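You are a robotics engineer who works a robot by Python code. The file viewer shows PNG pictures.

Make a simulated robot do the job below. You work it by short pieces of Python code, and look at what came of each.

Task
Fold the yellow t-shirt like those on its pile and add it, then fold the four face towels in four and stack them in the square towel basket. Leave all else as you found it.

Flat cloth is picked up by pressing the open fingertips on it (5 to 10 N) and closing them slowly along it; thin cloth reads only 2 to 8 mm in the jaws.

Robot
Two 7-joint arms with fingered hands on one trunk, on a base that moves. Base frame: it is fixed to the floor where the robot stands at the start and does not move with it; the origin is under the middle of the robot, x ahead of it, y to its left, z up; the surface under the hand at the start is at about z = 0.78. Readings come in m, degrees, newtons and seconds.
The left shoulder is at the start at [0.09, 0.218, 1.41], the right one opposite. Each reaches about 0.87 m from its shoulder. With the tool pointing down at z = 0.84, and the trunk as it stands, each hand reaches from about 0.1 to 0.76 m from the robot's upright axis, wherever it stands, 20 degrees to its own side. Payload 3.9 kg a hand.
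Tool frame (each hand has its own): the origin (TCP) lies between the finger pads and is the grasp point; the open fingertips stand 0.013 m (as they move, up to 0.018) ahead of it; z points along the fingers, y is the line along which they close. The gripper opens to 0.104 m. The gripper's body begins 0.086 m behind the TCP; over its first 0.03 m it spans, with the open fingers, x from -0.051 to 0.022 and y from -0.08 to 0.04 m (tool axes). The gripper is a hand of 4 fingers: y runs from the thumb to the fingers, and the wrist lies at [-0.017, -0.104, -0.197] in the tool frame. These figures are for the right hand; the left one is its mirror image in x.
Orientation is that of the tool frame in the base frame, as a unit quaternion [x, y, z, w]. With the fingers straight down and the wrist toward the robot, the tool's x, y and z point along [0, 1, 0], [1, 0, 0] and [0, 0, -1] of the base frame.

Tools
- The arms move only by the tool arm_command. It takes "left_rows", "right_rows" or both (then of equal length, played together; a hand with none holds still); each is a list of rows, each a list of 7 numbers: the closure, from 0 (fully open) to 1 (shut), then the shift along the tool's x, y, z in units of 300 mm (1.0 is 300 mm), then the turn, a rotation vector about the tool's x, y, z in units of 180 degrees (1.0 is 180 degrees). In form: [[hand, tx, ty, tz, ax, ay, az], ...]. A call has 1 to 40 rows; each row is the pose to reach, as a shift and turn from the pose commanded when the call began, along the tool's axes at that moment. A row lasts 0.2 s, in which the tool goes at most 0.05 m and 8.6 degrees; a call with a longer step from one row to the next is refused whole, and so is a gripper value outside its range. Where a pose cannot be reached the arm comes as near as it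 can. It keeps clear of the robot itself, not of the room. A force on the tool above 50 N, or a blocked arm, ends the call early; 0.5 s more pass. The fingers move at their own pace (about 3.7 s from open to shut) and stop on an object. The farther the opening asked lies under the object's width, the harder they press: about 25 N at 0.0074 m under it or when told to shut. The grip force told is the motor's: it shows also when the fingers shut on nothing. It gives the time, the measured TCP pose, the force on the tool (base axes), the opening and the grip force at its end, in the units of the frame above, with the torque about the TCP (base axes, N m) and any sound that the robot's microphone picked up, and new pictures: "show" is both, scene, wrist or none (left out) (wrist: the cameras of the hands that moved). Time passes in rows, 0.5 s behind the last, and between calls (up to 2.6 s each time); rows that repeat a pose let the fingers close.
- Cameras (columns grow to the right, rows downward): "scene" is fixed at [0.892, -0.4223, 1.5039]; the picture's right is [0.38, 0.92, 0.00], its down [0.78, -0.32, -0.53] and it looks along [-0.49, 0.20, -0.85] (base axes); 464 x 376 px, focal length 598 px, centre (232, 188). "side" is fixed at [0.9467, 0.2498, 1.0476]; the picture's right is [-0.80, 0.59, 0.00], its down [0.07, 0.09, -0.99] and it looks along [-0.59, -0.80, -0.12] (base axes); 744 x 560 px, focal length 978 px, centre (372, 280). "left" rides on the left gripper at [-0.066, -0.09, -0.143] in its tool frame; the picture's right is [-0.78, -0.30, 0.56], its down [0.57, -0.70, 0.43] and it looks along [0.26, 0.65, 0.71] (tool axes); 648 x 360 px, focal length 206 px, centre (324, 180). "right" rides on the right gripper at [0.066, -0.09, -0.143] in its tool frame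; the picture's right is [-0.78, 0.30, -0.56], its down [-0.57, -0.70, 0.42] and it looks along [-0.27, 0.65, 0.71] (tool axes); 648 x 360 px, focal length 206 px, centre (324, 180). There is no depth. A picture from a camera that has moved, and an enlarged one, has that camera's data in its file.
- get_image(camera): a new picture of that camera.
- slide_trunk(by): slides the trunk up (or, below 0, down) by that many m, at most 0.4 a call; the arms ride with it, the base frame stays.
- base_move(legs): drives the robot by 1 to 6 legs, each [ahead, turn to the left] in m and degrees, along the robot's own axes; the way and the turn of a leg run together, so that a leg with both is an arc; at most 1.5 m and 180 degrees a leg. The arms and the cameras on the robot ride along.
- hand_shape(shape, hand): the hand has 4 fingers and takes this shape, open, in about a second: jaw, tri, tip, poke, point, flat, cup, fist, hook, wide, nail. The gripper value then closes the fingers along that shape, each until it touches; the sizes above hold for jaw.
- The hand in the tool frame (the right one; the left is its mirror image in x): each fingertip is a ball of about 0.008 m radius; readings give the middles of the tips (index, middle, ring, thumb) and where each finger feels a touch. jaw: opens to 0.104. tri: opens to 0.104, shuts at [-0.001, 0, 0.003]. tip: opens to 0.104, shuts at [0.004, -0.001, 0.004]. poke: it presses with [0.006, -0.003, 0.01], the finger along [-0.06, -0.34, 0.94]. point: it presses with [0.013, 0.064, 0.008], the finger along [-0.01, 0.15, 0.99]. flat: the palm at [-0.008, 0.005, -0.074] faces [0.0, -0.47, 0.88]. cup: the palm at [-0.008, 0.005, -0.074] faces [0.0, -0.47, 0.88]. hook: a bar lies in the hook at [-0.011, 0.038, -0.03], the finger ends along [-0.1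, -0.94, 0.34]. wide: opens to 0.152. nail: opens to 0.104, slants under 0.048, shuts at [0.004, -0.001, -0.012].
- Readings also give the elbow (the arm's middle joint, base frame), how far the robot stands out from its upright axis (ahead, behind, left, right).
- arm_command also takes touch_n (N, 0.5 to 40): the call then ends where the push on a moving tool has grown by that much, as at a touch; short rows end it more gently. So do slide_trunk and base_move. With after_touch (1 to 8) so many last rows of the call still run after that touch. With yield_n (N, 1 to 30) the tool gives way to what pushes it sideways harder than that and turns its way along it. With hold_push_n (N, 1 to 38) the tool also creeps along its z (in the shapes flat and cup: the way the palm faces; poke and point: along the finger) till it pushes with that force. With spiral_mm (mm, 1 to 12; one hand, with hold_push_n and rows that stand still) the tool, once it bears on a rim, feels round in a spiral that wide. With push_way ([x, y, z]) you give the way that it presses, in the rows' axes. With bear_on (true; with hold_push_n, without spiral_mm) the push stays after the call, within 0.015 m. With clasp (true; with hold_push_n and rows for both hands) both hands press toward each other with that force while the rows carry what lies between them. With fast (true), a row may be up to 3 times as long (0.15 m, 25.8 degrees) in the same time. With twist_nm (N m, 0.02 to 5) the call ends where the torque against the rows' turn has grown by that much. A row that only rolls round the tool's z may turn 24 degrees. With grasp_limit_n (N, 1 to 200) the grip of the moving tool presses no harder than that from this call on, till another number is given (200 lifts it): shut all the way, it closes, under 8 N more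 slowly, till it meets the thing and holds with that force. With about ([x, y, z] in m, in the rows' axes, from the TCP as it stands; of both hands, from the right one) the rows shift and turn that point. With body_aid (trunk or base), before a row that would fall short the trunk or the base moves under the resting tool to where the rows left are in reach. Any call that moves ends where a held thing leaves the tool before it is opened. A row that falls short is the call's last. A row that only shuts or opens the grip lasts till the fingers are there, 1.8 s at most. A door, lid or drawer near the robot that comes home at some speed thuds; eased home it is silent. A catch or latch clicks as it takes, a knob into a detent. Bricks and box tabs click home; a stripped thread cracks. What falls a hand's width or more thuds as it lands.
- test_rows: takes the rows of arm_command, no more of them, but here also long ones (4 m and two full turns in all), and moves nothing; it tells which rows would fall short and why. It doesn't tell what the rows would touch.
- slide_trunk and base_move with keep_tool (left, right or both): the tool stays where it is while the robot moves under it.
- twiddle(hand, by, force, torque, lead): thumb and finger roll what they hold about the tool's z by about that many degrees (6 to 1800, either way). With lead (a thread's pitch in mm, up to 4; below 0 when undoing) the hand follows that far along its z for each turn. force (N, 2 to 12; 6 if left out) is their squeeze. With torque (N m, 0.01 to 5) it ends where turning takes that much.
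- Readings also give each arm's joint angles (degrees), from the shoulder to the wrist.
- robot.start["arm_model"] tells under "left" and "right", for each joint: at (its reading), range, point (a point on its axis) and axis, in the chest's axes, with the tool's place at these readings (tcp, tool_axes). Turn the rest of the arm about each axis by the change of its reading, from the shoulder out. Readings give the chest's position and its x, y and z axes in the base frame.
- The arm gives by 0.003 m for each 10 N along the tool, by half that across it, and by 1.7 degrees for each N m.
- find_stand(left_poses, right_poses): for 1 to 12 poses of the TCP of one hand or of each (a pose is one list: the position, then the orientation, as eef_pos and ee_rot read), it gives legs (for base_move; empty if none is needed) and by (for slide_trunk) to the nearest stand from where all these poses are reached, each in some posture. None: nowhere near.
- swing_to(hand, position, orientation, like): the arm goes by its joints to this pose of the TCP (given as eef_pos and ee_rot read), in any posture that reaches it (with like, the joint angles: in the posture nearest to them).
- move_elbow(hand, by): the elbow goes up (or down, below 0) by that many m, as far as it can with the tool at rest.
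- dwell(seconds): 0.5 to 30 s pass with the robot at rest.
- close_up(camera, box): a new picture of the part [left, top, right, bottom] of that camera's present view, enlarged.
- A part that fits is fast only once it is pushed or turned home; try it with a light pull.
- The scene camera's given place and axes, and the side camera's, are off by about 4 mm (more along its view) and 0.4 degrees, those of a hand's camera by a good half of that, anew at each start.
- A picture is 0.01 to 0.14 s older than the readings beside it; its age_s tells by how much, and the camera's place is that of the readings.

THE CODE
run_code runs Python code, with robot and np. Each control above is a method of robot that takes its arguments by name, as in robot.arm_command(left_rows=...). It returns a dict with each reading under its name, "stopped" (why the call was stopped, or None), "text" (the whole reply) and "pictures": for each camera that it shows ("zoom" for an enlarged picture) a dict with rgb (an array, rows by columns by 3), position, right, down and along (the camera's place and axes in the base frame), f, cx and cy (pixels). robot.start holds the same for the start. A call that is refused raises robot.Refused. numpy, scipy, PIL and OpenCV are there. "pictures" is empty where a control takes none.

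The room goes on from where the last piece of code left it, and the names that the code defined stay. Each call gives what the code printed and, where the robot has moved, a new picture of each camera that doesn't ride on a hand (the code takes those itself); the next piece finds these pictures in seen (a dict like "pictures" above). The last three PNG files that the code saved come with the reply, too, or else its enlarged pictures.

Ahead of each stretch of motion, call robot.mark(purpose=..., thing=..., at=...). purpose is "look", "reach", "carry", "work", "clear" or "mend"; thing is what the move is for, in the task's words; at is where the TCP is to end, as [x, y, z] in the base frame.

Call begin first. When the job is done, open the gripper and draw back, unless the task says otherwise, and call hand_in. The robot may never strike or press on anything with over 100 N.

Request:
begin()

```text
The code runs in /workdir/runs/start0.
t: 0.0
left_eef_pos: [0.5965, -0.113, 1.0823]
left_ee_rot: [0.706, 0.708, 0.001, -0.003]
left_force: [0.0, 0.0, 0.0]
left_torque: [0.0, 0.0, 0.0]
left_width: 0.1037
left_grasp_force: 0.1
left_shape: jaw
left_fingertips: [[-0.0119, 0.0586, 0.0032], [0.0102, 0.0599, 0.004], [0.0358, 0.0599, 0.0], [0.0001, -0.0594, 0.0004]]
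left_joint angles: [74.1, 18.7, -69.6, 71.6, -139.5, 73.8, -108.6]
left_elbow: [0.3711, 0.2201, 1.3368]
right_eef_pos: [0.4026, -0.434, 1.0049]
right_ee_rot: [0.705, 0.71, 0.003, -0.003]
right_force: [0.0, 0.0, 0.0]
right_torque: [0.0, 0.0, 0.0]
right_width: 0.1037
right_grasp_force: 0.0
right_shape: jaw
right_fingertips: [[0.0112, 0.0583, 0.0032], [-0.0106, 0.0603, 0.0038], [-0.0356, 0.0584, -0.0004], [0.0011, -0.0597, 0.0011]]
right_joint angles: [-40.2, 103.9, -14.9, 113.9, -14.2, -10.7, 110.6]
right_elbow: [0.063, -0.5079, 1.45]
trunk travel left (down, up): [-0.848, 0.092]
robot x, y, heading: [0.0033, 0.0009, -0.2]
stands out: [0.67, 0.24, 0.3, 0.57]
chest position: [0.0, -0.0004, 1.3954]
chest axes: [[1.0, 0.0, -0.0002], [0.0, 1.0, 0.0002], [0.0002, -0.0002, 1.0]]
at 0 s; pictures: scene, side
```

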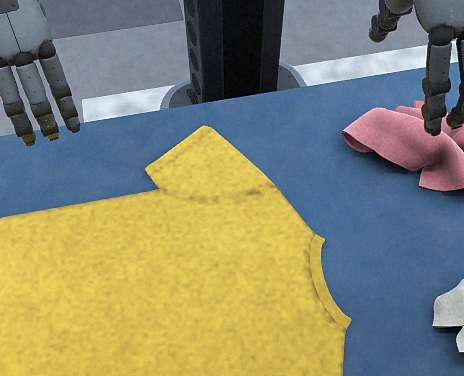

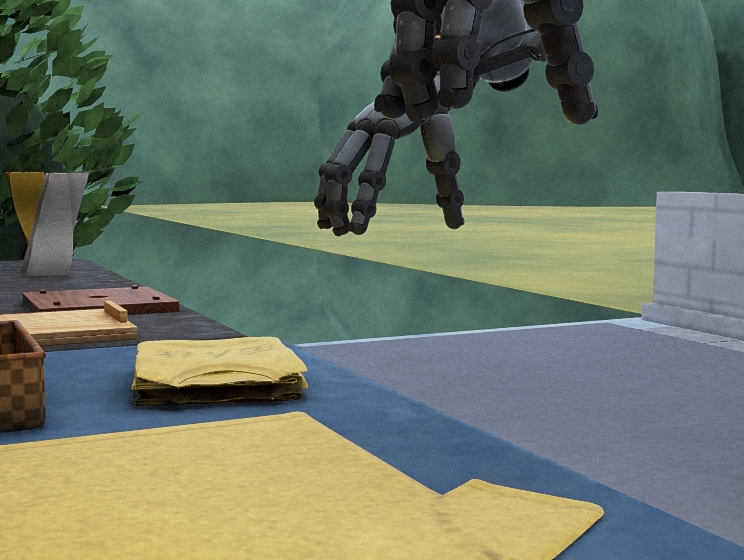

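```python
from PIL import Image
import cv2
def sv(p,name,scale=1):
    im=Image.fromarray(p['rgb'])
    if scale!=1: im=im.resize((int(im.width*scale),int(im.height*scale)),Image.LANCZOS)
    im.save(name)
P={}
for c in ['left','right']:
    r=robot.get_image(camera=c); P[c]=r['pictures'][c]; sv(P[c],c+'.png',2)
    print({k:v for k,v in P[c].items() if k!='rgb'})
print(robot.start.keys())
print(robot.start['arm_model'])
```

```text
{'position': array([ 0.507 , -0.1807,  1.2252]), 'right': array([-0.2943, -0.7742, -0.5604]), 'down': array([-0.7045,  0.5719, -0.4202]), 'along': array([ 0.6458,  0.2711, -0.7138]), 'f': 206.1, 'cx': 324.0, 'cy': 180.0, 'age_s': 0.026}
{'position': array([ 0.3122, -0.3691,  1.1493]), 'right': array([ 0.301 , -0.7789,  0.5503]), 'down': array([-0.697 , -0.5735, -0.4306]), 'along': array([ 0.651 , -0.2539, -0.7154]), 'f': 206.1, 'cx': 324.0, 'cy': 180.0, 'age_s': 0.02}
dict_keys(['stopped', 'text', 't', 'left_eef_pos', 'left_ee_rot', 'left_force', 'left_torque', 'left_width', 'left_grasp_force', 'left_shape', 'left_fingertips', 'left_joint angles', 'left_elbow', 'right_eef_pos', 'right_ee_rot', 'right_force', 'right_torque', 'right_width', 'right_grasp_force', 'right_shape', 'right_fingertips', 'right_joint angles', 'right_elbow', 'trunk travel left (down, up)', 'robot x, y, heading', 'stands out', 'chest position', 'chest axes', 'pictures', 'arm_model'])
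{'left': {'at': [74.06, 18.68, -69.57, 71.64, -139.45, 73.75, -108.58], 'range': [[-66.0, 170.0], [-23.0, 147.0], [-147.0, 147.0], [2.0, 144.0], [-164.0, 164.0], [-115.0, 115.0], [-172.0, 172.0]], 'point': [[0.0698, 0.1538, 0.0001], [0.0895, 0.2189, 0.0143], [0.1729, 0.2281, -0.0078], [0.371, 0.22, -0.0582], [0.4425, 0.1332, -0.0706], [0.4923, -0.0969, -0.1159], [0.5253, -0.0966, -0.16]], 'axis': [[0.0, -0.9554, -0.2953], [0.2745, -0.284, 0.9187], [-0.9613, -0.1059, 0.2544], [-0.2485, -0.0665, -0.9664], [-0.4161, 0.9083, 0.0444], [0.7574, 0.3191, 0.5696], [-0.5995, -0.0057, 0.8004]], 'slides': [False, False, False, False, False, False, False], 'tcp': [0.5962, -0.1125, -0.3129], 'tool_axes': [[-0.0038, 1.0, 0.0043], [1.0, 0.0038, -0.0029], [-0.0029, 0.0043, -1.0]]}, 'right': {'at': [-40.21, 103.85, -14.9, 113.93, -14.23, -10.66, 110.59], 'range': [[-66.0, 170.0], [-23.0, 147.0], [-147.0, 147.0], [2.0, 144.0], [-164.0, 164.0], [-115.0, 115.0], [-172.0, 172.0]], 'point': [[0.0698, -0.1533, 0.0001], [0.0565, -0.2213, 0.0048], [0.0532, -0.3052, 0.0267], [0.0627, -0.5077, 0.0544], [0.1273, -0.5168, -0.038], [0.298, -0.4526, -0.1937], [0.3311, -0.452, -0.2376]], 'axis': [[0.0, -0.9553, 0.2957], [-0.7638, 0.1909, 0.6166], [-0.0376, -0.9668, 0.2527], [0.8191, 0.115, 0.5619], [0.5384, 0.1837, -0.8224], [0.7454, 0.3515, 0.5665], [0.6019, 0.0106, -0.7985]], 'slides': [False, False, False, False, False, False, False], 'tcp': [0.4023, -0.4334, -0.3901], 'tool_axes': [[-0.0063, 0.9999, 0.0085], [1.0, 0.0063, 0.0001], [0.0001, 0.0085, -1.0]]}}
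at 0 s; pictures: left.png, right.png
```

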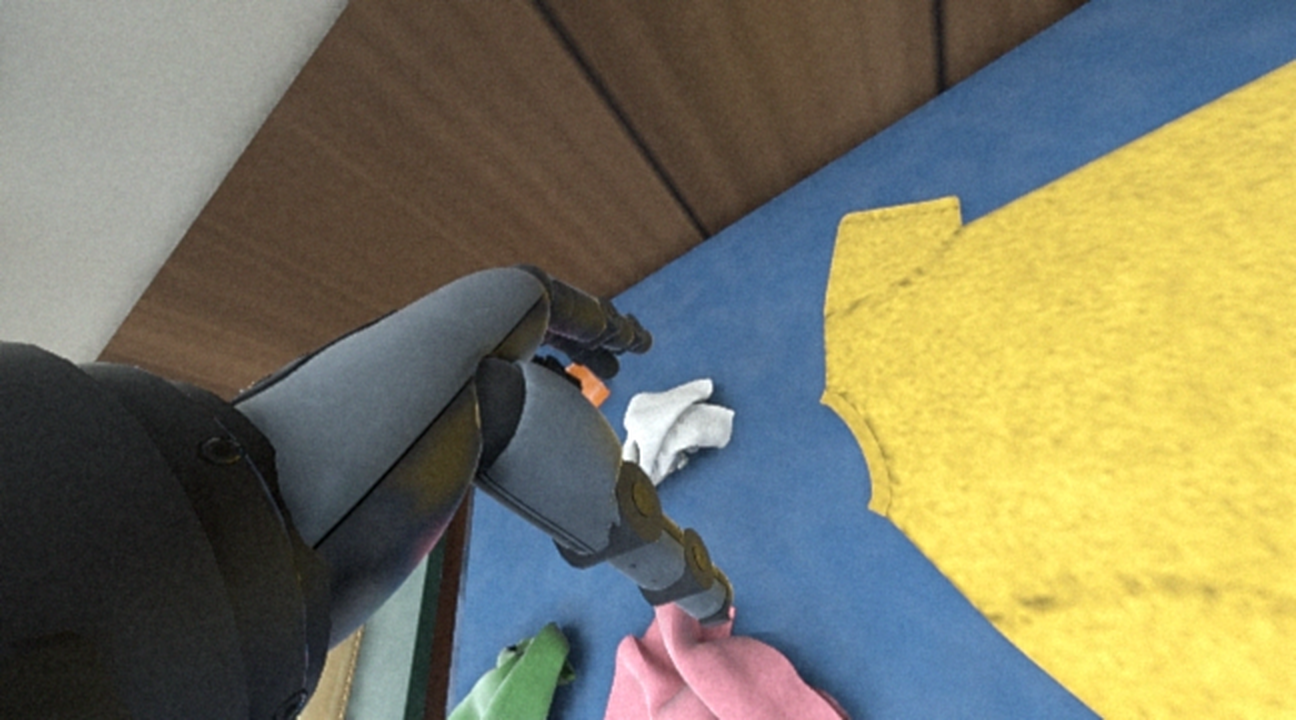

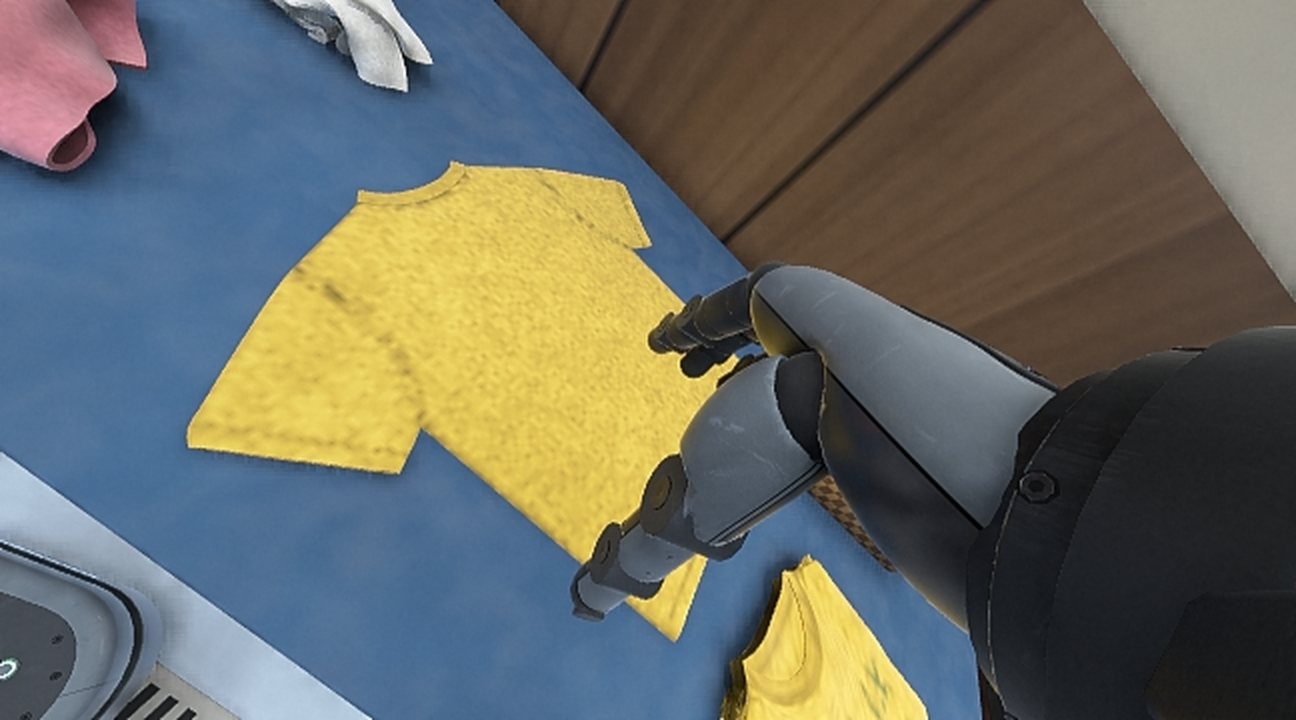

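```python
from PIL import ImageDraw
ZT=0.78
def ray(p,u,v):
    d=np.array(p['along'])+np.array(p['right'])*(u-p['cx'])/p['f']+np.array(p['down'])*(v-p['cy'])/p['f']
    return np.array(p['position']),d/np.linalg.norm(d)
def bp(p,u,v,z=None):
    z=ZT if z is None else z
    o,d=ray(p,u,v); return o+d*(z-o[2])/d[2]
def proj(p,X):
    X=np.asarray(X,float)-np.array(p['position']); w=X@np.array(p['along'])
    return np.stack([p['cx']+p['f']*(X@np.array(p['right']))/w,p['cy']+p['f']*(X@np.array(p['down']))/w],-1),w
def tri(*obs):
    A=np.zeros((3,3));b=np.zeros(3)
    for p,u,v in obs:
        o,d=ray(p,u,v);M=np.eye(3)-np.outer(d,d);A+=M;b+=M@o
    X=np.linalg.solve(A,b)
    return X,[np.round(proj(p,X)[0]-[u,v],1) for p,u,v in obs]
def ortho(p,xr=(0.1,1.2),yr=(-1.3,0.7),res=0.0016,z=None,name=None,grid=0.1):
    z=ZT if z is None else z
    xs=np.arange(xr[1],xr[0],-res); ys=np.arange(yr[1],yr[0],-res)
    Y,X=np.meshgrid(ys,xs); W=np.stack([X,Y,np.full_like(X,z)],-1)
    uv,w=proj(p,W); uv[w<=0.01]=-100
    im=cv2.remap(p['rgb'],uv[...,0].astype('f4'),uv[...,1].astype('f4'),cv2.INTER_CUBIC)
    if name is None: return im
    I=Image.fromarray(im).convert('RGB');d=ImageDraw.Draw(I,'RGBA')
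    for x in np.arange(np.ceil(xr[0]/grid)*grid,xr[1],grid):
        r=(xr[1]-x)/res; d.line([0,r,I.width,r],fill=(255,255,255,60)); d.text((2,r-10),'%.2f'%x,fill=(255,0,0,255))
    for y in np.arange(np.ceil(yr[0]/grid)*grid,yr[1],grid):
        c=(yr[1]-y)/res; d.line([c,0,c,I.height],fill=(255,255,255,60)); d.text((c+2,2),'%.2f'%y,fill=(255,0,0,255))
    I.save(name); return im
for c in ['scene','side']: P[c]=robot.start['pictures'][c]
ortho(P['left'],name='a.png');ortho(P['right'],name='b.png');ortho(P['side'],name='c.png');
```

```text
at 0 s; pictures: a.png, b.png, c.png
```

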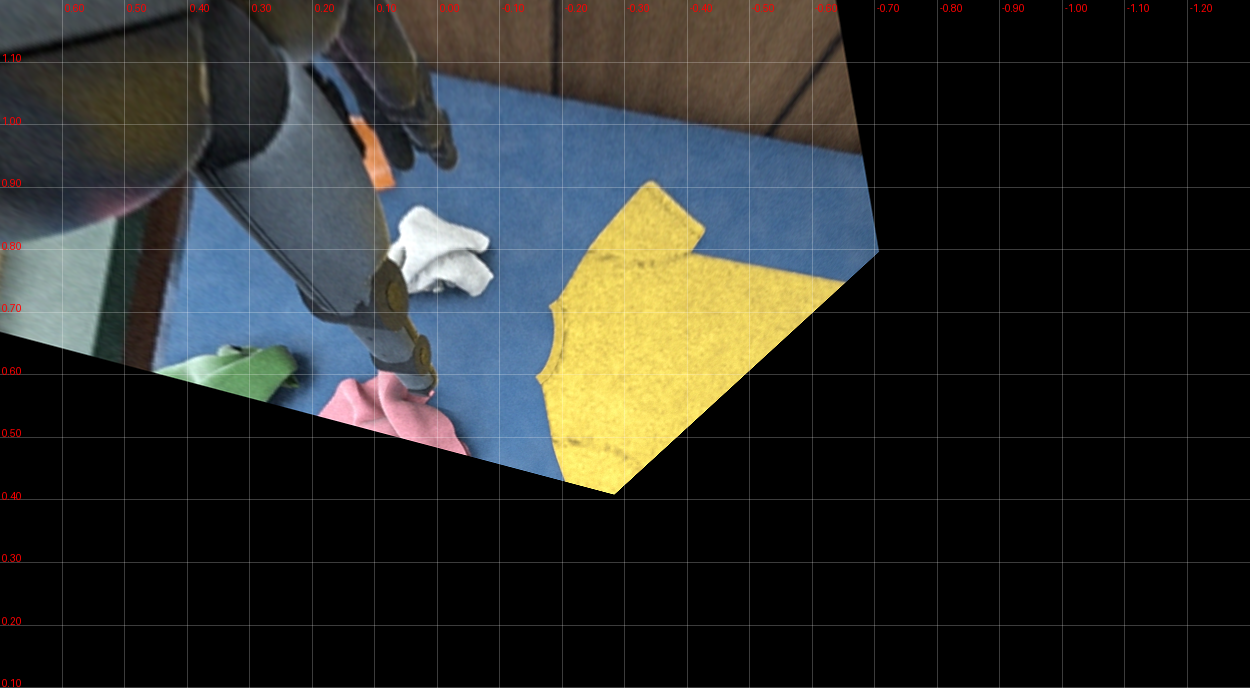

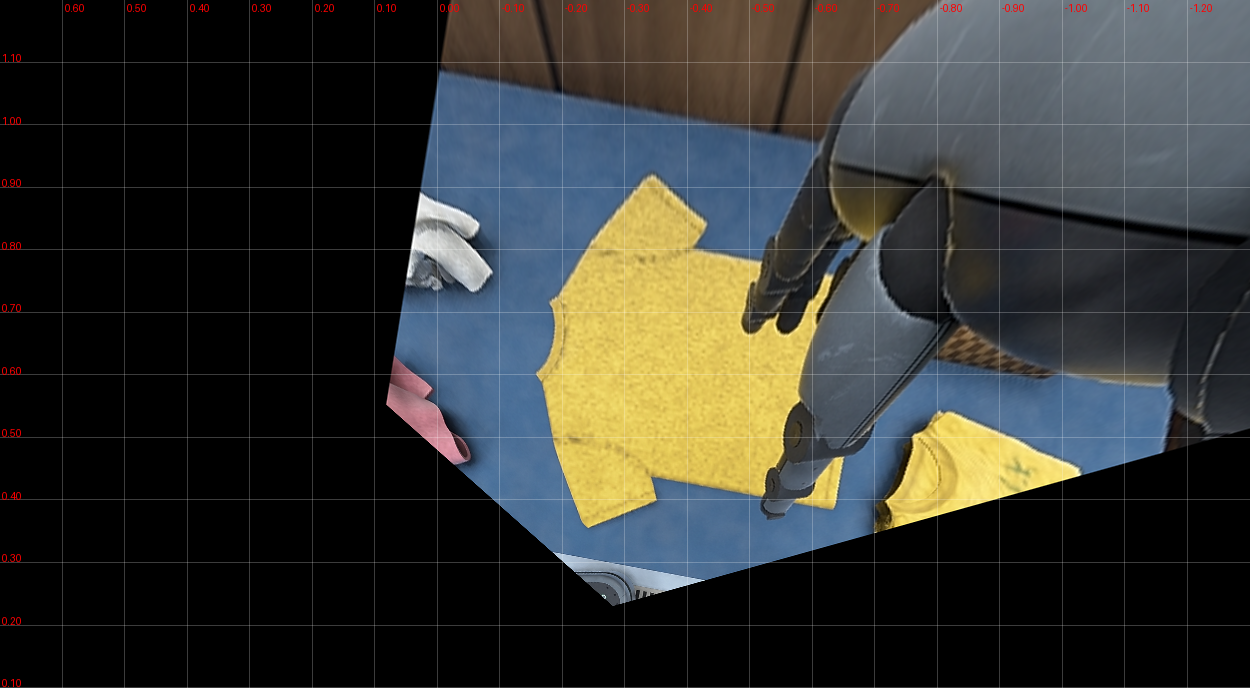

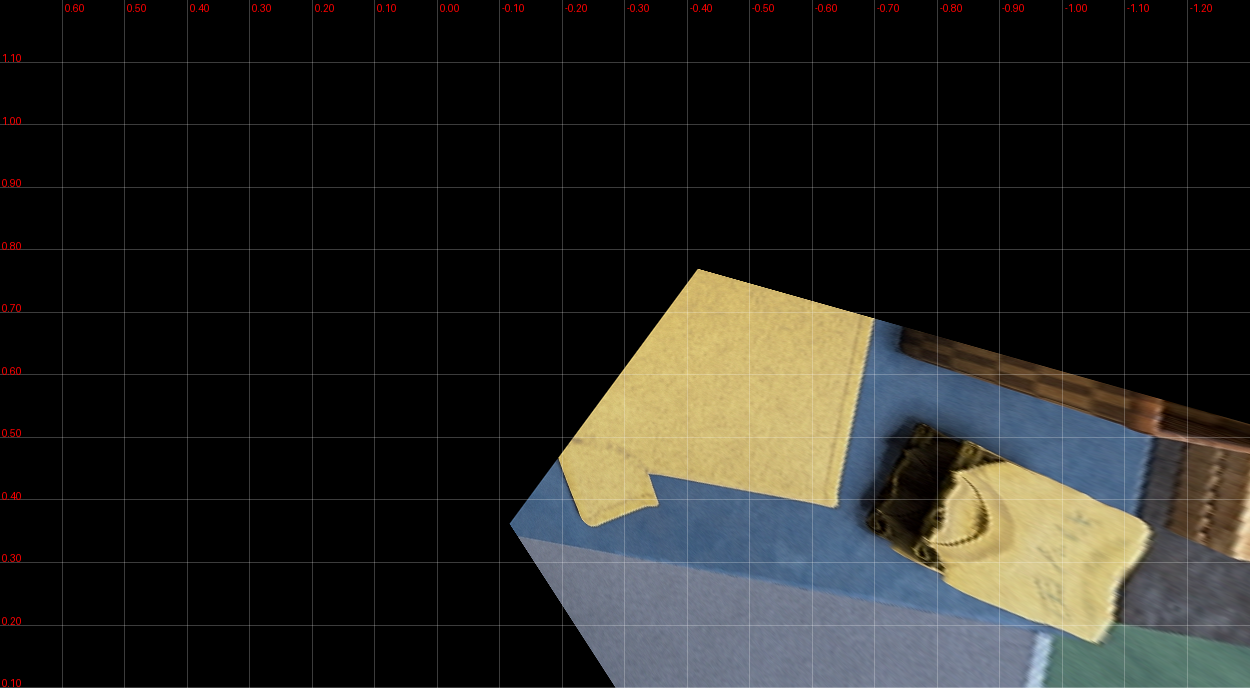

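```python
r=robot.close_up(camera='side',box=[115,310,325,430]); Zp=r['pictures']['zoom']; print(Zp['rgb'].shape); sv(Zp,'a.png',2)
r=robot.close_up(camera='right',box=[330,230,520,360]); Zp2=r['pictures']['zoom']; print(Zp2['rgb'].shape); sv(Zp2,'b.png',2)
r=robot.close_up(camera='side',box=[0,240,260,450]); Zp3=r['pictures']['zoom']; sv(Zp3,'c.png',1)
```

```text
(560, 744, 3)
(360, 648, 3)
at 0 s; pictures: a.png, b.png, c.png
```

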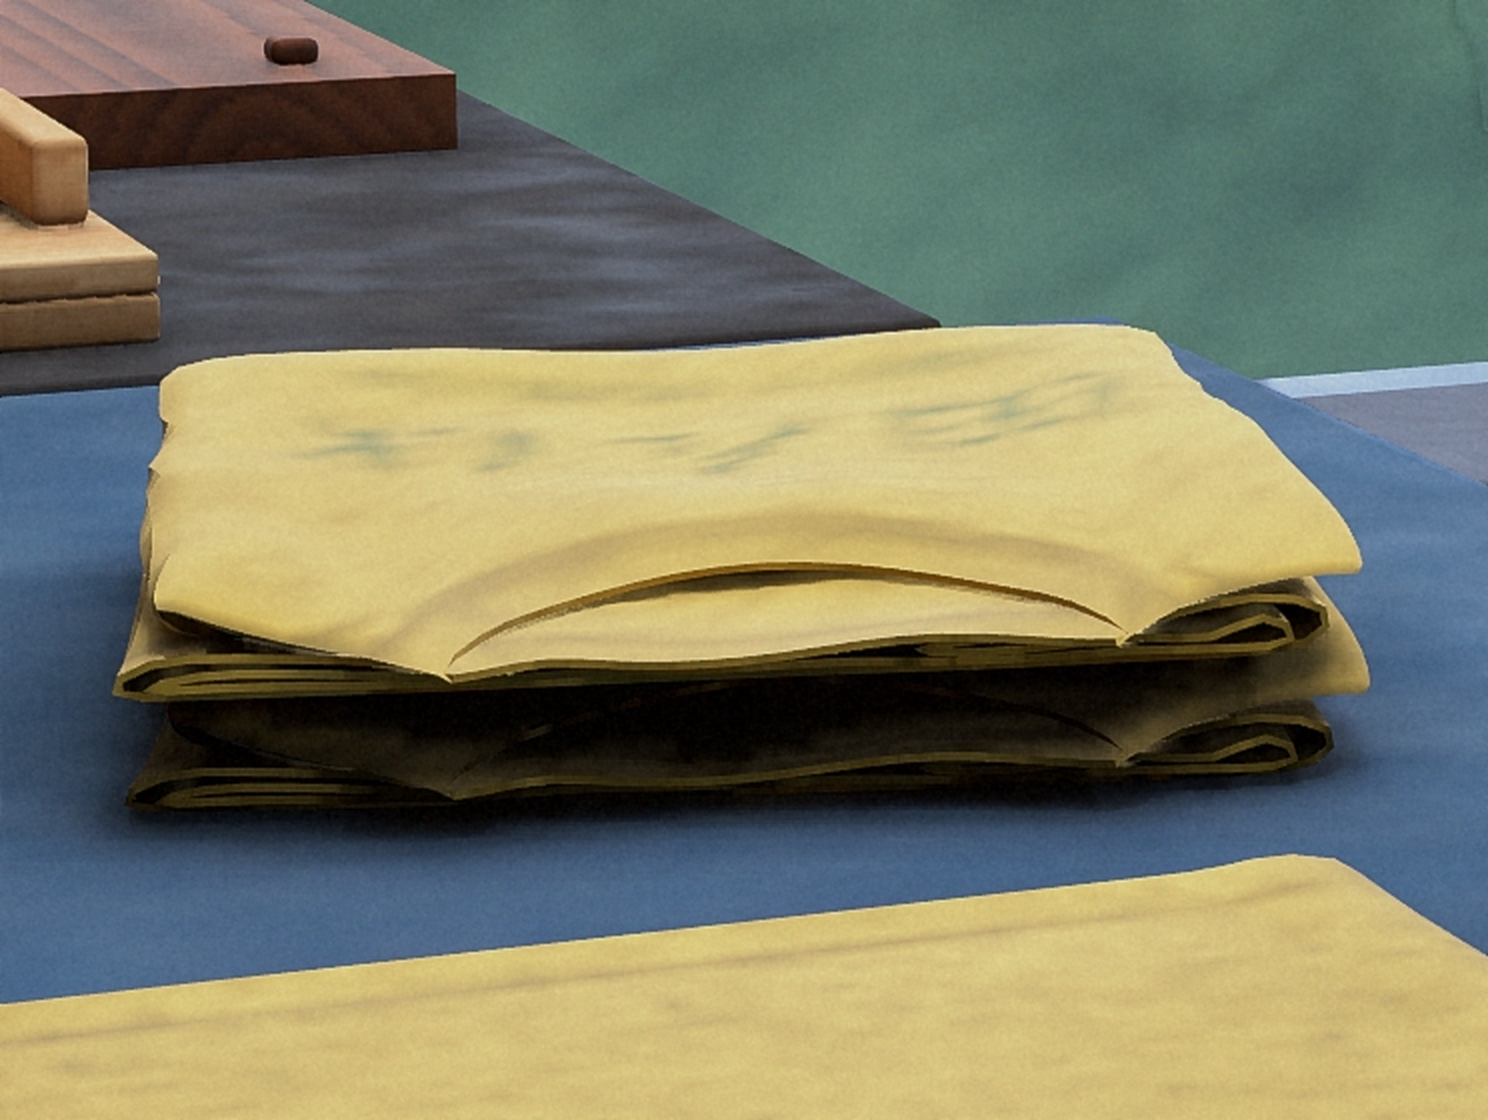

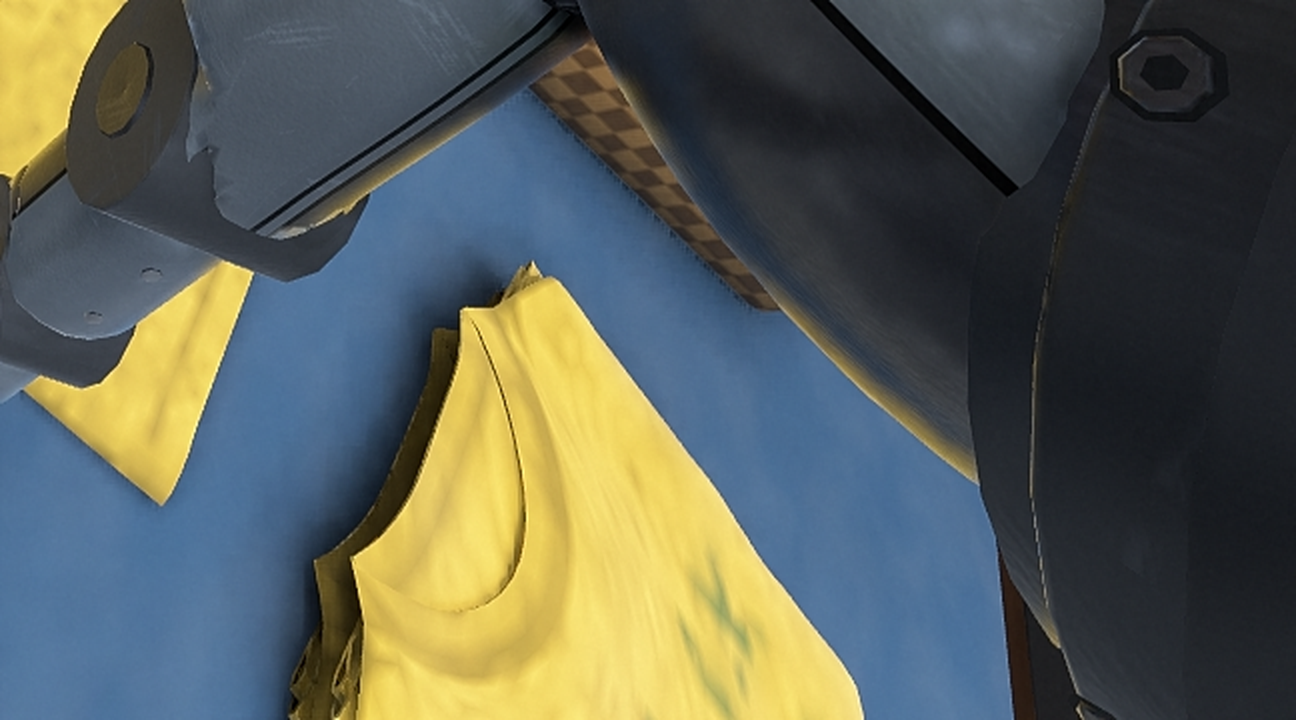

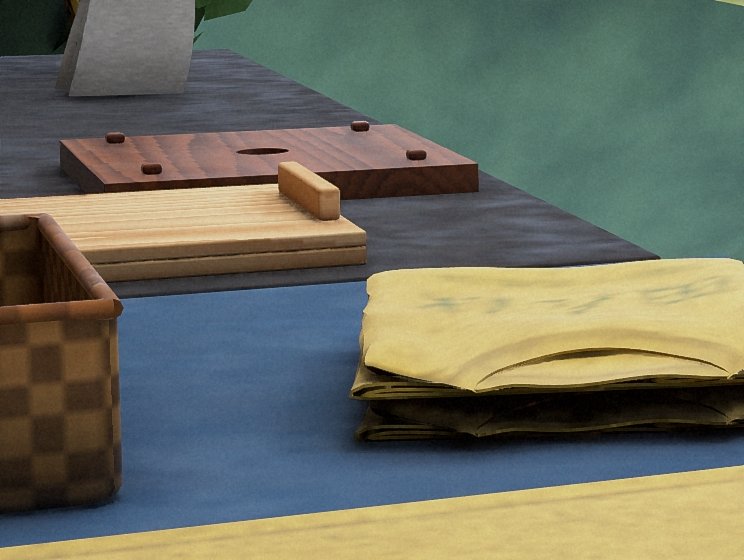

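```python
for name,(a,b) in {'collar far':((448,678),(461,309)),'collar near':((1122,643),(353,557)),'shoulder far':((158,600),(550,277)),'hem far top':((116,690),(533,262)),'lowcollar near':((1120,764),(315,560)),'lowcollar far':((452,798),(433,330)),'hemcorner':((1310,855),(163,505))}.items():
    print(name,tri((Zp,a[0]/2,a[1]/2),(Zp2,b[0]/2,b[1]/2)))
ortho(Zp,xr=(0.2,0.65),yr=(-1.05,-0.6),res=0.0005,z=0.818,name='a.png',grid=0.05)
ortho(P['scene'],xr=(0.25,0.85),yr=(-0.6,0.2),res=0.0008,name='b.png')
r=robot.close_up(camera='side',box=[240,355,315,410]); sv(r['pictures']['zoom'],'c.png',1.5)
```

```text
collar far (array([ 0.48912316, -0.73306986,  0.80410317]), [array([-3.7, -3.8]), array([-1.9,  0.8])])
collar near (array([ 0.39144428, -0.69320879,  0.80398838]), [array([-5.3, -4.2]), array([-3. ,  1.4])])
shoulder far (array([ 0.51916302, -0.77348605,  0.81298403]), [array([-2.3, -2.7]), array([-1.3,  0.5])])
hem far top (array([ 0.52684486, -0.77551775,  0.80041566]), [array([-5.8, -6.7]), array([-3. ,  1.3])])
lowcollar near (array([ 0.39003461, -0.69628953,  0.78316227]), [array([-4.6, -3.5]), array([-2.5,  1.2])])
lowcollar far (array([ 0.48537059, -0.74087088,  0.78282989]), [array([-3.9, -3.8]), array([-1.9,  0.8])])
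hemcorner (array([ 0.38740681, -0.63717873,  0.7776443 ]), [array([6. , 3.8]), array([ 2.9, -1.5])])
at 0 s; pictures: a.png, b.png, c.png
```

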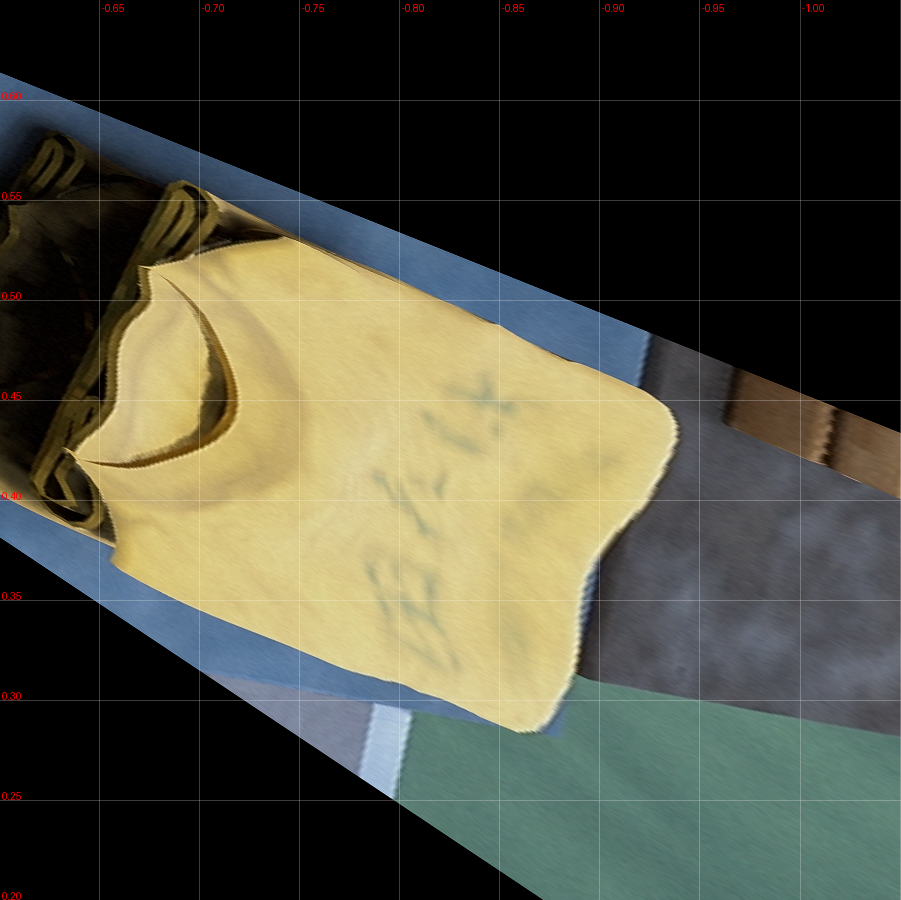

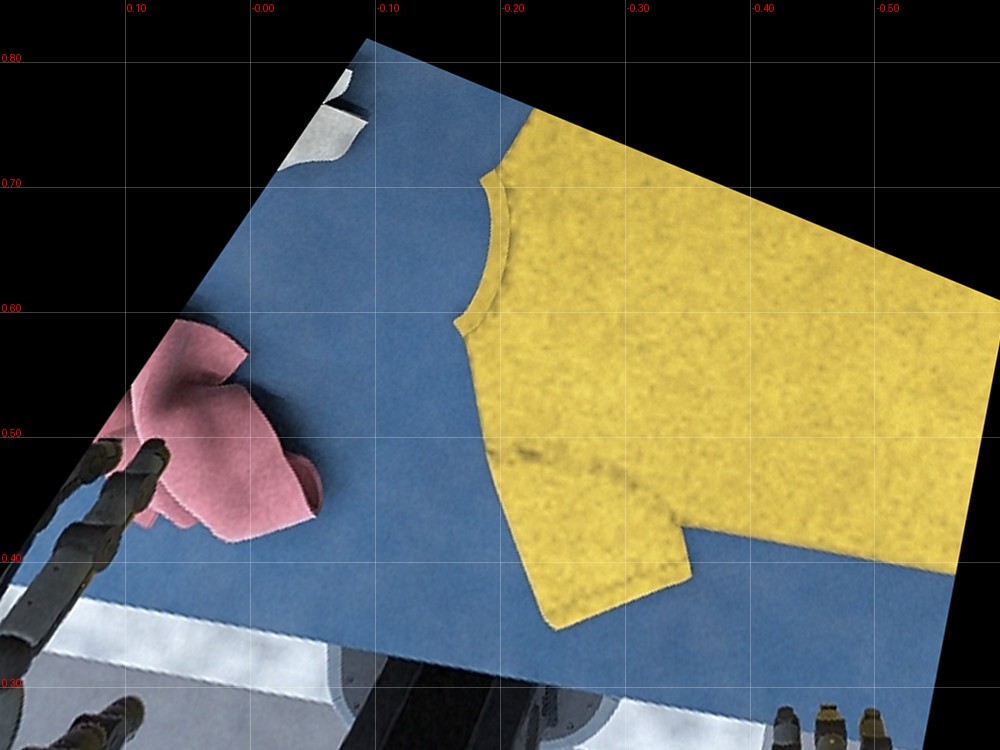

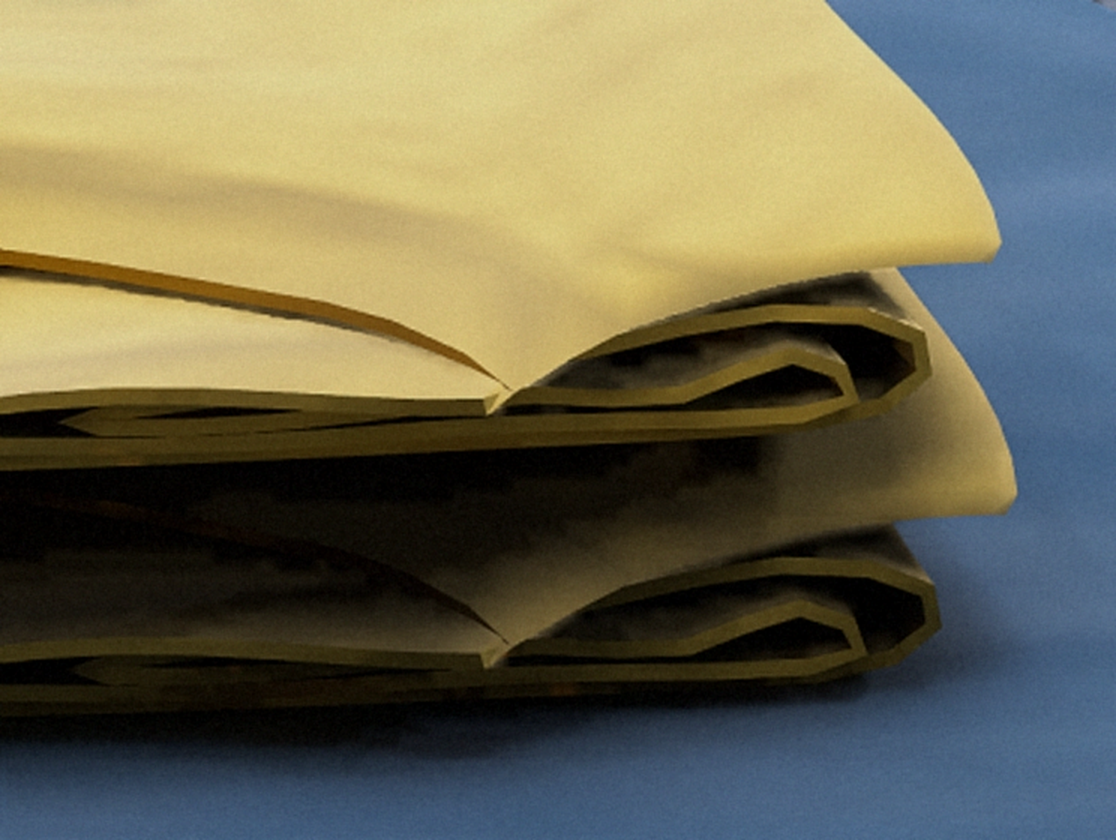

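```python
from scipy.spatial.transform import Rotation as Rot, Slerp
from scipy.optimize import least_squares
AM=robot.start['arm_model']
TH=np.radians(-10.0)
U=np.array([np.cos(TH),np.sin(TH),0]);V=np.array([-np.sin(TH),np.cos(TH),0]);EZ=np.array([0,0,1.])
def W(u,v,z=0.): return u*U+v*V+z*EZ
def T(p): p=np.asarray(p,float); return np.array([p[:2]@U[:2],p[:2]@V[:2]]+list(p[2:]))
R0=np.array([[0,1,0],[1,0,0],[0,0,-1.]]).T
def ori(yaw=0,pitch=0,roll=0):
    # yaw relative to table u; pitch>0: fingertips point toward tool y (forward); roll about tool y
    return (Rot.from_euler('z',np.degrees(TH)+yaw,degrees=True)*Rot.from_matrix(R0)*Rot.from_euler('x',-pitch,degrees=True)*Rot.from_euler('y',roll,degrees=True))
def fk(h,q,full=False):
    m=AM[h];R=np.eye(3);t=np.zeros(3);pts=[]
    for i in range(7):
        a=np.array(m['axis'][i]);a/=np.linalg.norm(a);p=np.array(m['point'][i])
        pts.append(R@p+t)
        Ri=cv2.Rodrigues(a*np.radians(q[i]-m['at'][i]))[0]
        t=R@(p-Ri@p)+t;R=R@Ri
    P_=R@np.array(m['tcp'])+t;Rt=R@np.array(m['tool_axes']).T
    return (P_,Rt,np.array(pts)) if full else (P_,Rt)
def ik(h,p,R,stand,q0=None,tries=1,seed=0):
    # stand=(x,y,heading deg,chest z)
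    Rb=Rot.from_euler('z',stand[2],degrees=True).as_matrix();pc=Rb.T@(p-np.array([stand[0],stand[1],stand[3]]));Rc=Rb.T@R.as_matrix()
    rg=np.array(AM[h]['range']);mid=rg.mean(1);half=(rg[:,1]-rg[:,0])/2
    rs=np.random.RandomState(seed);out=[]
    for k in range(tries):
        qi=np.array(AM[h]['at'] if q0 is None else q0,float) if k==0 else mid+half*rs.uniform(-.7,.7,7)
        qi=np.clip(qi,rg[:,0]+3.1,rg[:,1]-3.1)
        def f(q):
            P_,Rt=fk(h,q);return np.r_[(P_-pc)*100,cv2.Rodrigues(Rt@Rc.T)[0].ravel()*30,0.05*((q-mid)/half)**3]
        s=least_squares(f,qi,bounds=(rg[:,0]+3,rg[:,1]-3),max_nfev=60)
        out.append((np.linalg.norm(s.fun[:6]),s.x,s.cost))
    out.sort(key=lambda o:o[2]);return out[0][:2]
print(ori(0,20).as_matrix())
for h in ['left','right']:
  for cz in [1.395,1.3,1.2,1.1]:
    for pit in [0,15]:
        best=0
        for x in np.arange(0.6,1.0,0.02):
            e,q=ik(h,np.array([x,0.17 if h=='left' else -0.17,0.785]),ori(10,pit),(0,0,0,cz),tries=2)
            if e<0.1: best=x;qb=q
            else: break
        print(h,cz,pit,round(best,2),np.round(qb),np.round(fk(h,qb,True)[2][3]+[0,0,cz],2))
print('pile hem ends',bp(Zp,115/2,690/2,0.799),bp(Zp,1330/2,620/2,0.805), 'low',bp(Zp,128/2,808/2,0.777),bp(Zp,1334/2,745/2,0.784))
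```

```text
[[ 1.73648178e-01  9.25416578e-01  3.36824089e-01]
 [ 9.84807753e-01 -1.63175911e-01 -5.93911746e-02]
 [ 2.77555756e-17  3.42020143e-01 -9.39692621e-01]]
left 1.395 0 0.66 [ 38.  11. -58.  27.  12. -21.  58.] [0.27 0.23 1.18]
left 1.395 15 0.66 [ 30.  10. -29.  22. -91.  -8. 129.] [0.24 0.24 1.16]
left 1.3 0 0.74 [ 54.  12. -69.  23.  43. -27.  43.] [0.32 0.22 1.14]
left 1.3 15 0.76 [  53.   13. -103.   11.  -11.   -5.  127.] [0.31 0.22 1.13]
left 1.2 0 0.78 [ 58.  19. -55.  36.  39. -41.  37.] [0.34 0.25 1.07]
left 1.2 15 0.82 [ 60.  15. -73.  22.  29. -19.  60.] [0.34 0.22 1.07]
left 1.1 0 0.82 [ 72.  18. -63.  26.  57. -45.  29.] [0.37 0.22 1.04]
left 1.1 15 0.86 [ 72.  18. -83.  23.  56. -24.  46.] [0.37 0.22 1.03]
right 1.395 0 0.66 [ 43.  17. -83.  30.  20. -19.  76.] [ 0.28 -0.25  1.19]
right 1.395 15 0.66 [ 30.  10. -29.  22. -91.  -8. 129.] [ 0.24 -0.24  1.16]
right 1.3 0 0.74 [ 54.  12. -69.  23.  43. -27.  43.] [ 0.32 -0.22  1.14]
right 1.3 15 0.76 [  53.   13. -102.   11.  -11.   -5.  128.] [ 0.31 -0.22  1.13]
right 1.2 0 0.78 [ 58.  19. -55.  36.  39. -41.  37.] [ 0.34 -0.25  1.07]
right 1.2 15 0.82 [ 62.  17. -85.  25.  33. -17.  69.] [ 0.34 -0.23  1.07]
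right 1.1 0 0.82 [ 72.  18. -62.  27.  57. -45.  29.] [ 0.37 -0.22  1.04]
right 1.1 15 0.86 [ 71.  15. -74.  20.  52. -25.  41.] [ 0.36 -0.21  1.02]
pile hem ends [ 0.52686146 -0.77134223  0.799     ] [ 0.36000641 -0.67754058  0.805     ] low [ 0.52096645 -0.78180236  0.777     ] [ 0.35861759 -0.67884972  0.784     ]
at 0 s; pictures: none, as the robot has not moved
```

```python
r=robot.close_up(camera='scene',box=[60,0,400,200]); sv(r['pictures']['zoom'],'a.png',2)
r=robot.close_up(camera='right',box=[0,200,260,360]); sv(r['pictures']['zoom'],'b.png',1.5)
r=robot.close_up(camera='left',box=[180,150,460,360]); sv(r['pictures']['zoom'],'c.png',2)
def pose7(p,R): return list(map(float,p))+list(map(float,R.as_quat()))
for uu in [0.85,0.92]:
    r=robot.find_stand(left_poses=[pose7(W(uu,-0.22,0.785),ori()),pose7(W(0.43,-0.22,0.785),ori())],right_poses=[pose7(W(0.84,-0.54,0.785),ori()),pose7(W(0.5,-0.54,0.785),ori())]); print(r['text'])
```

```text
legs: [[0.0, -45.0], [0.4243, 0.0], [0.0, 45.0]]
by: -0.1
legs: [[0.0, -63.4], [0.5031, 0.0], [0.0, 63.4]]
by: -0.2
at 0 s; pictures: scene, side, a.png, b.png, c.png
```

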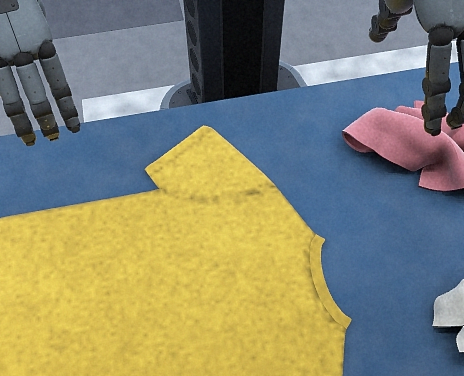

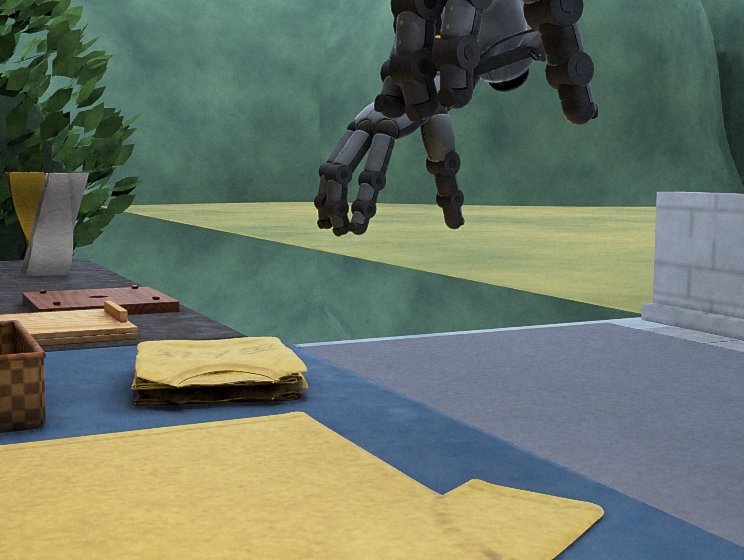

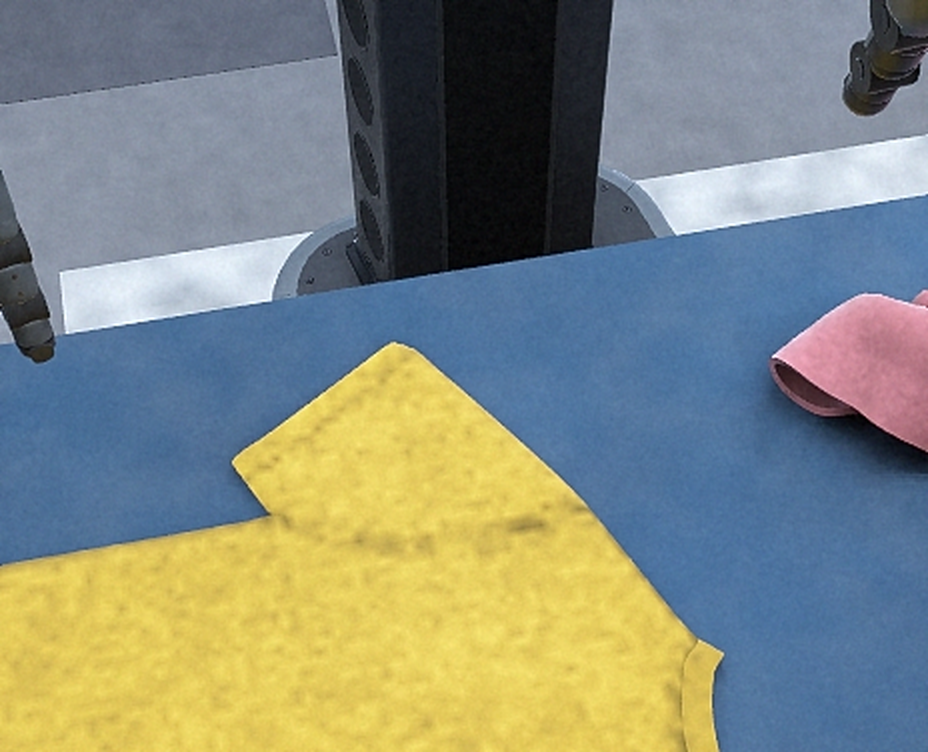

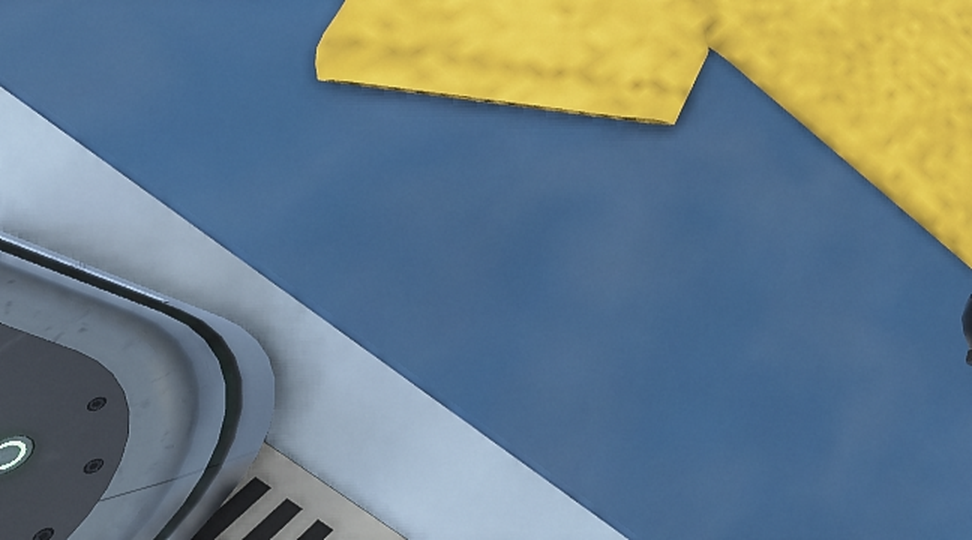

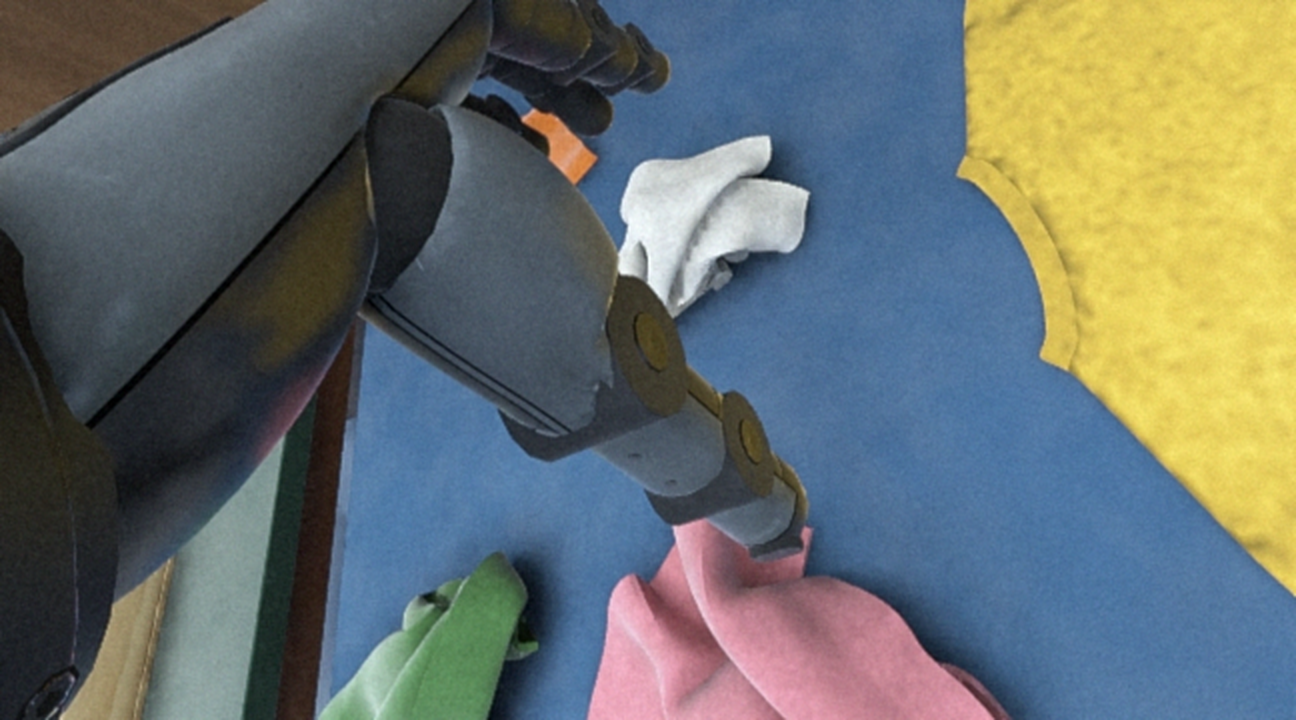

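```python
for z in [0.0,0.1,0.2,0.3]:
    print(z,'front corner',np.round(bp(P['right'],80,312,z),3),'front edge',np.round(bp(P['right'],0,267,z),3),'side',np.round(bp(P['right'],72,345,z),3),' rear',np.round(bp(P['scene'],160,108,z),3),np.round(bp(P['scene'],307,86,z),3),np.round(bp(P['scene'],283,62,z),3))
for uv in [(0,139),(464,66)]: print(T(bp(P['scene'],*uv,0.777)))
print(T(bp(P['right'],0,226,0.777)),T(bp(P['right'],185,359,0.777)))
def ortho(p,ur=(0.25,1.15),vr=(-1.2,0.7),res=0.0015,z=None,name=None,grid=0.1,pts=None):
    z=ZT if z is None else z
    us=np.arange(ur[1],ur[0],-res); vs=np.arange(vr[1],vr[0],-res)
    Vv,Uu=np.meshgrid(vs,us); Wp=Uu[...,None]*U+Vv[...,None]*V+z*EZ
    uv,w=proj(p,Wp); uv[w<=0.01]=-100
    im=cv2.remap(p['rgb'],uv[...,0].astype('f4'),uv[...,1].astype('f4'),cv2.INTER_CUBIC)
    if name is None: return im
    gridsave(im,ur,vr,res,name,grid,pts); return im
def gridsave(im,ur,vr,res,name,grid=0.1,pts=None):
    I=Image.fromarray(im).convert('RGB');d=ImageDraw.Draw(I,'RGBA')
    for x in np.arange(np.ceil(ur[0]/grid)*grid,ur[1],grid):
        r=(ur[1]-x)/res; d.line([0,r,I.width,r],fill=(255,255,255,60)); d.text((2,r-10),'%.2f'%x,fill=(255,0,0,255))
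    for y in np.arange(np.ceil(vr[0]/grid)*grid,vr[1],grid):
        c=(vr[1]-y)/res; d.line([c,0,c,I.height],fill=(255,255,255,60)); d.text((c+2,2),'%.2f'%y,fill=(255,0,0,255))
    for q in (pts or []):
        c=(vr[1]-q[1])/res;r=(ur[1]-q[0])/res; d.ellipse([c-3,r-3,c+3,r+3],outline=(255,0,0,255))
    if name: I.save(name)
    return I
ZT=0.778
ortho(P['right'],ur=(0.28,1.05),vr=(-0.95,0.1),res=0.001,name='a.png',grid=0.05)
ortho(P['scene'],ur=(0.28,1.05),vr=(-0.95,0.1),res=0.001,name='b.png',grid=0.05);
ortho(P['left'],ur=(0.28,1.05),vr=(-0.95,0.1),res=0.001,name='c.png',grid=0.05);
```

```text
0.0 front corner [ 0.206 -0.159  0.   ] front edge [0.236 0.106 0.   ] side [ 0.13 -0.21  0.  ]  rear [-0.36  -0.157  0.   ] [-0.263  0.326  0.   ] [-0.392  0.299 -0.   ]
0.1 front corner [ 0.215 -0.177  0.1  ] front edge [0.243 0.065 0.1  ] side [ 0.146 -0.224  0.1  ]  rear [-0.277 -0.175  0.1  ] [-0.186  0.277  0.1  ] [-0.307  0.251  0.1  ]
0.2 front corner [ 0.225 -0.195  0.2  ] front edge [0.249 0.023 0.2  ] side [ 0.162 -0.238  0.2  ]  rear [-0.194 -0.192  0.2  ] [-0.109  0.227  0.2  ] [-0.221  0.203  0.2  ]
0.3 front corner [ 0.234 -0.214  0.3  ] front edge [ 0.256 -0.018  0.3  ] side [ 0.177 -0.252  0.3  ]  rear [-0.11 -0.21  0.3 ] [-0.032  0.177  0.3  ] [-0.136  0.155  0.3  ]
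[ 0.3412401  -0.48613701  0.777     ]
[0.35332991 0.26388947 0.777     ]
[ 0.34392639 -0.12416666  0.777     ] [ 0.34208237 -0.37314915  0.777     ]
at 0 s; pictures: a.png, b.png, c.png
```

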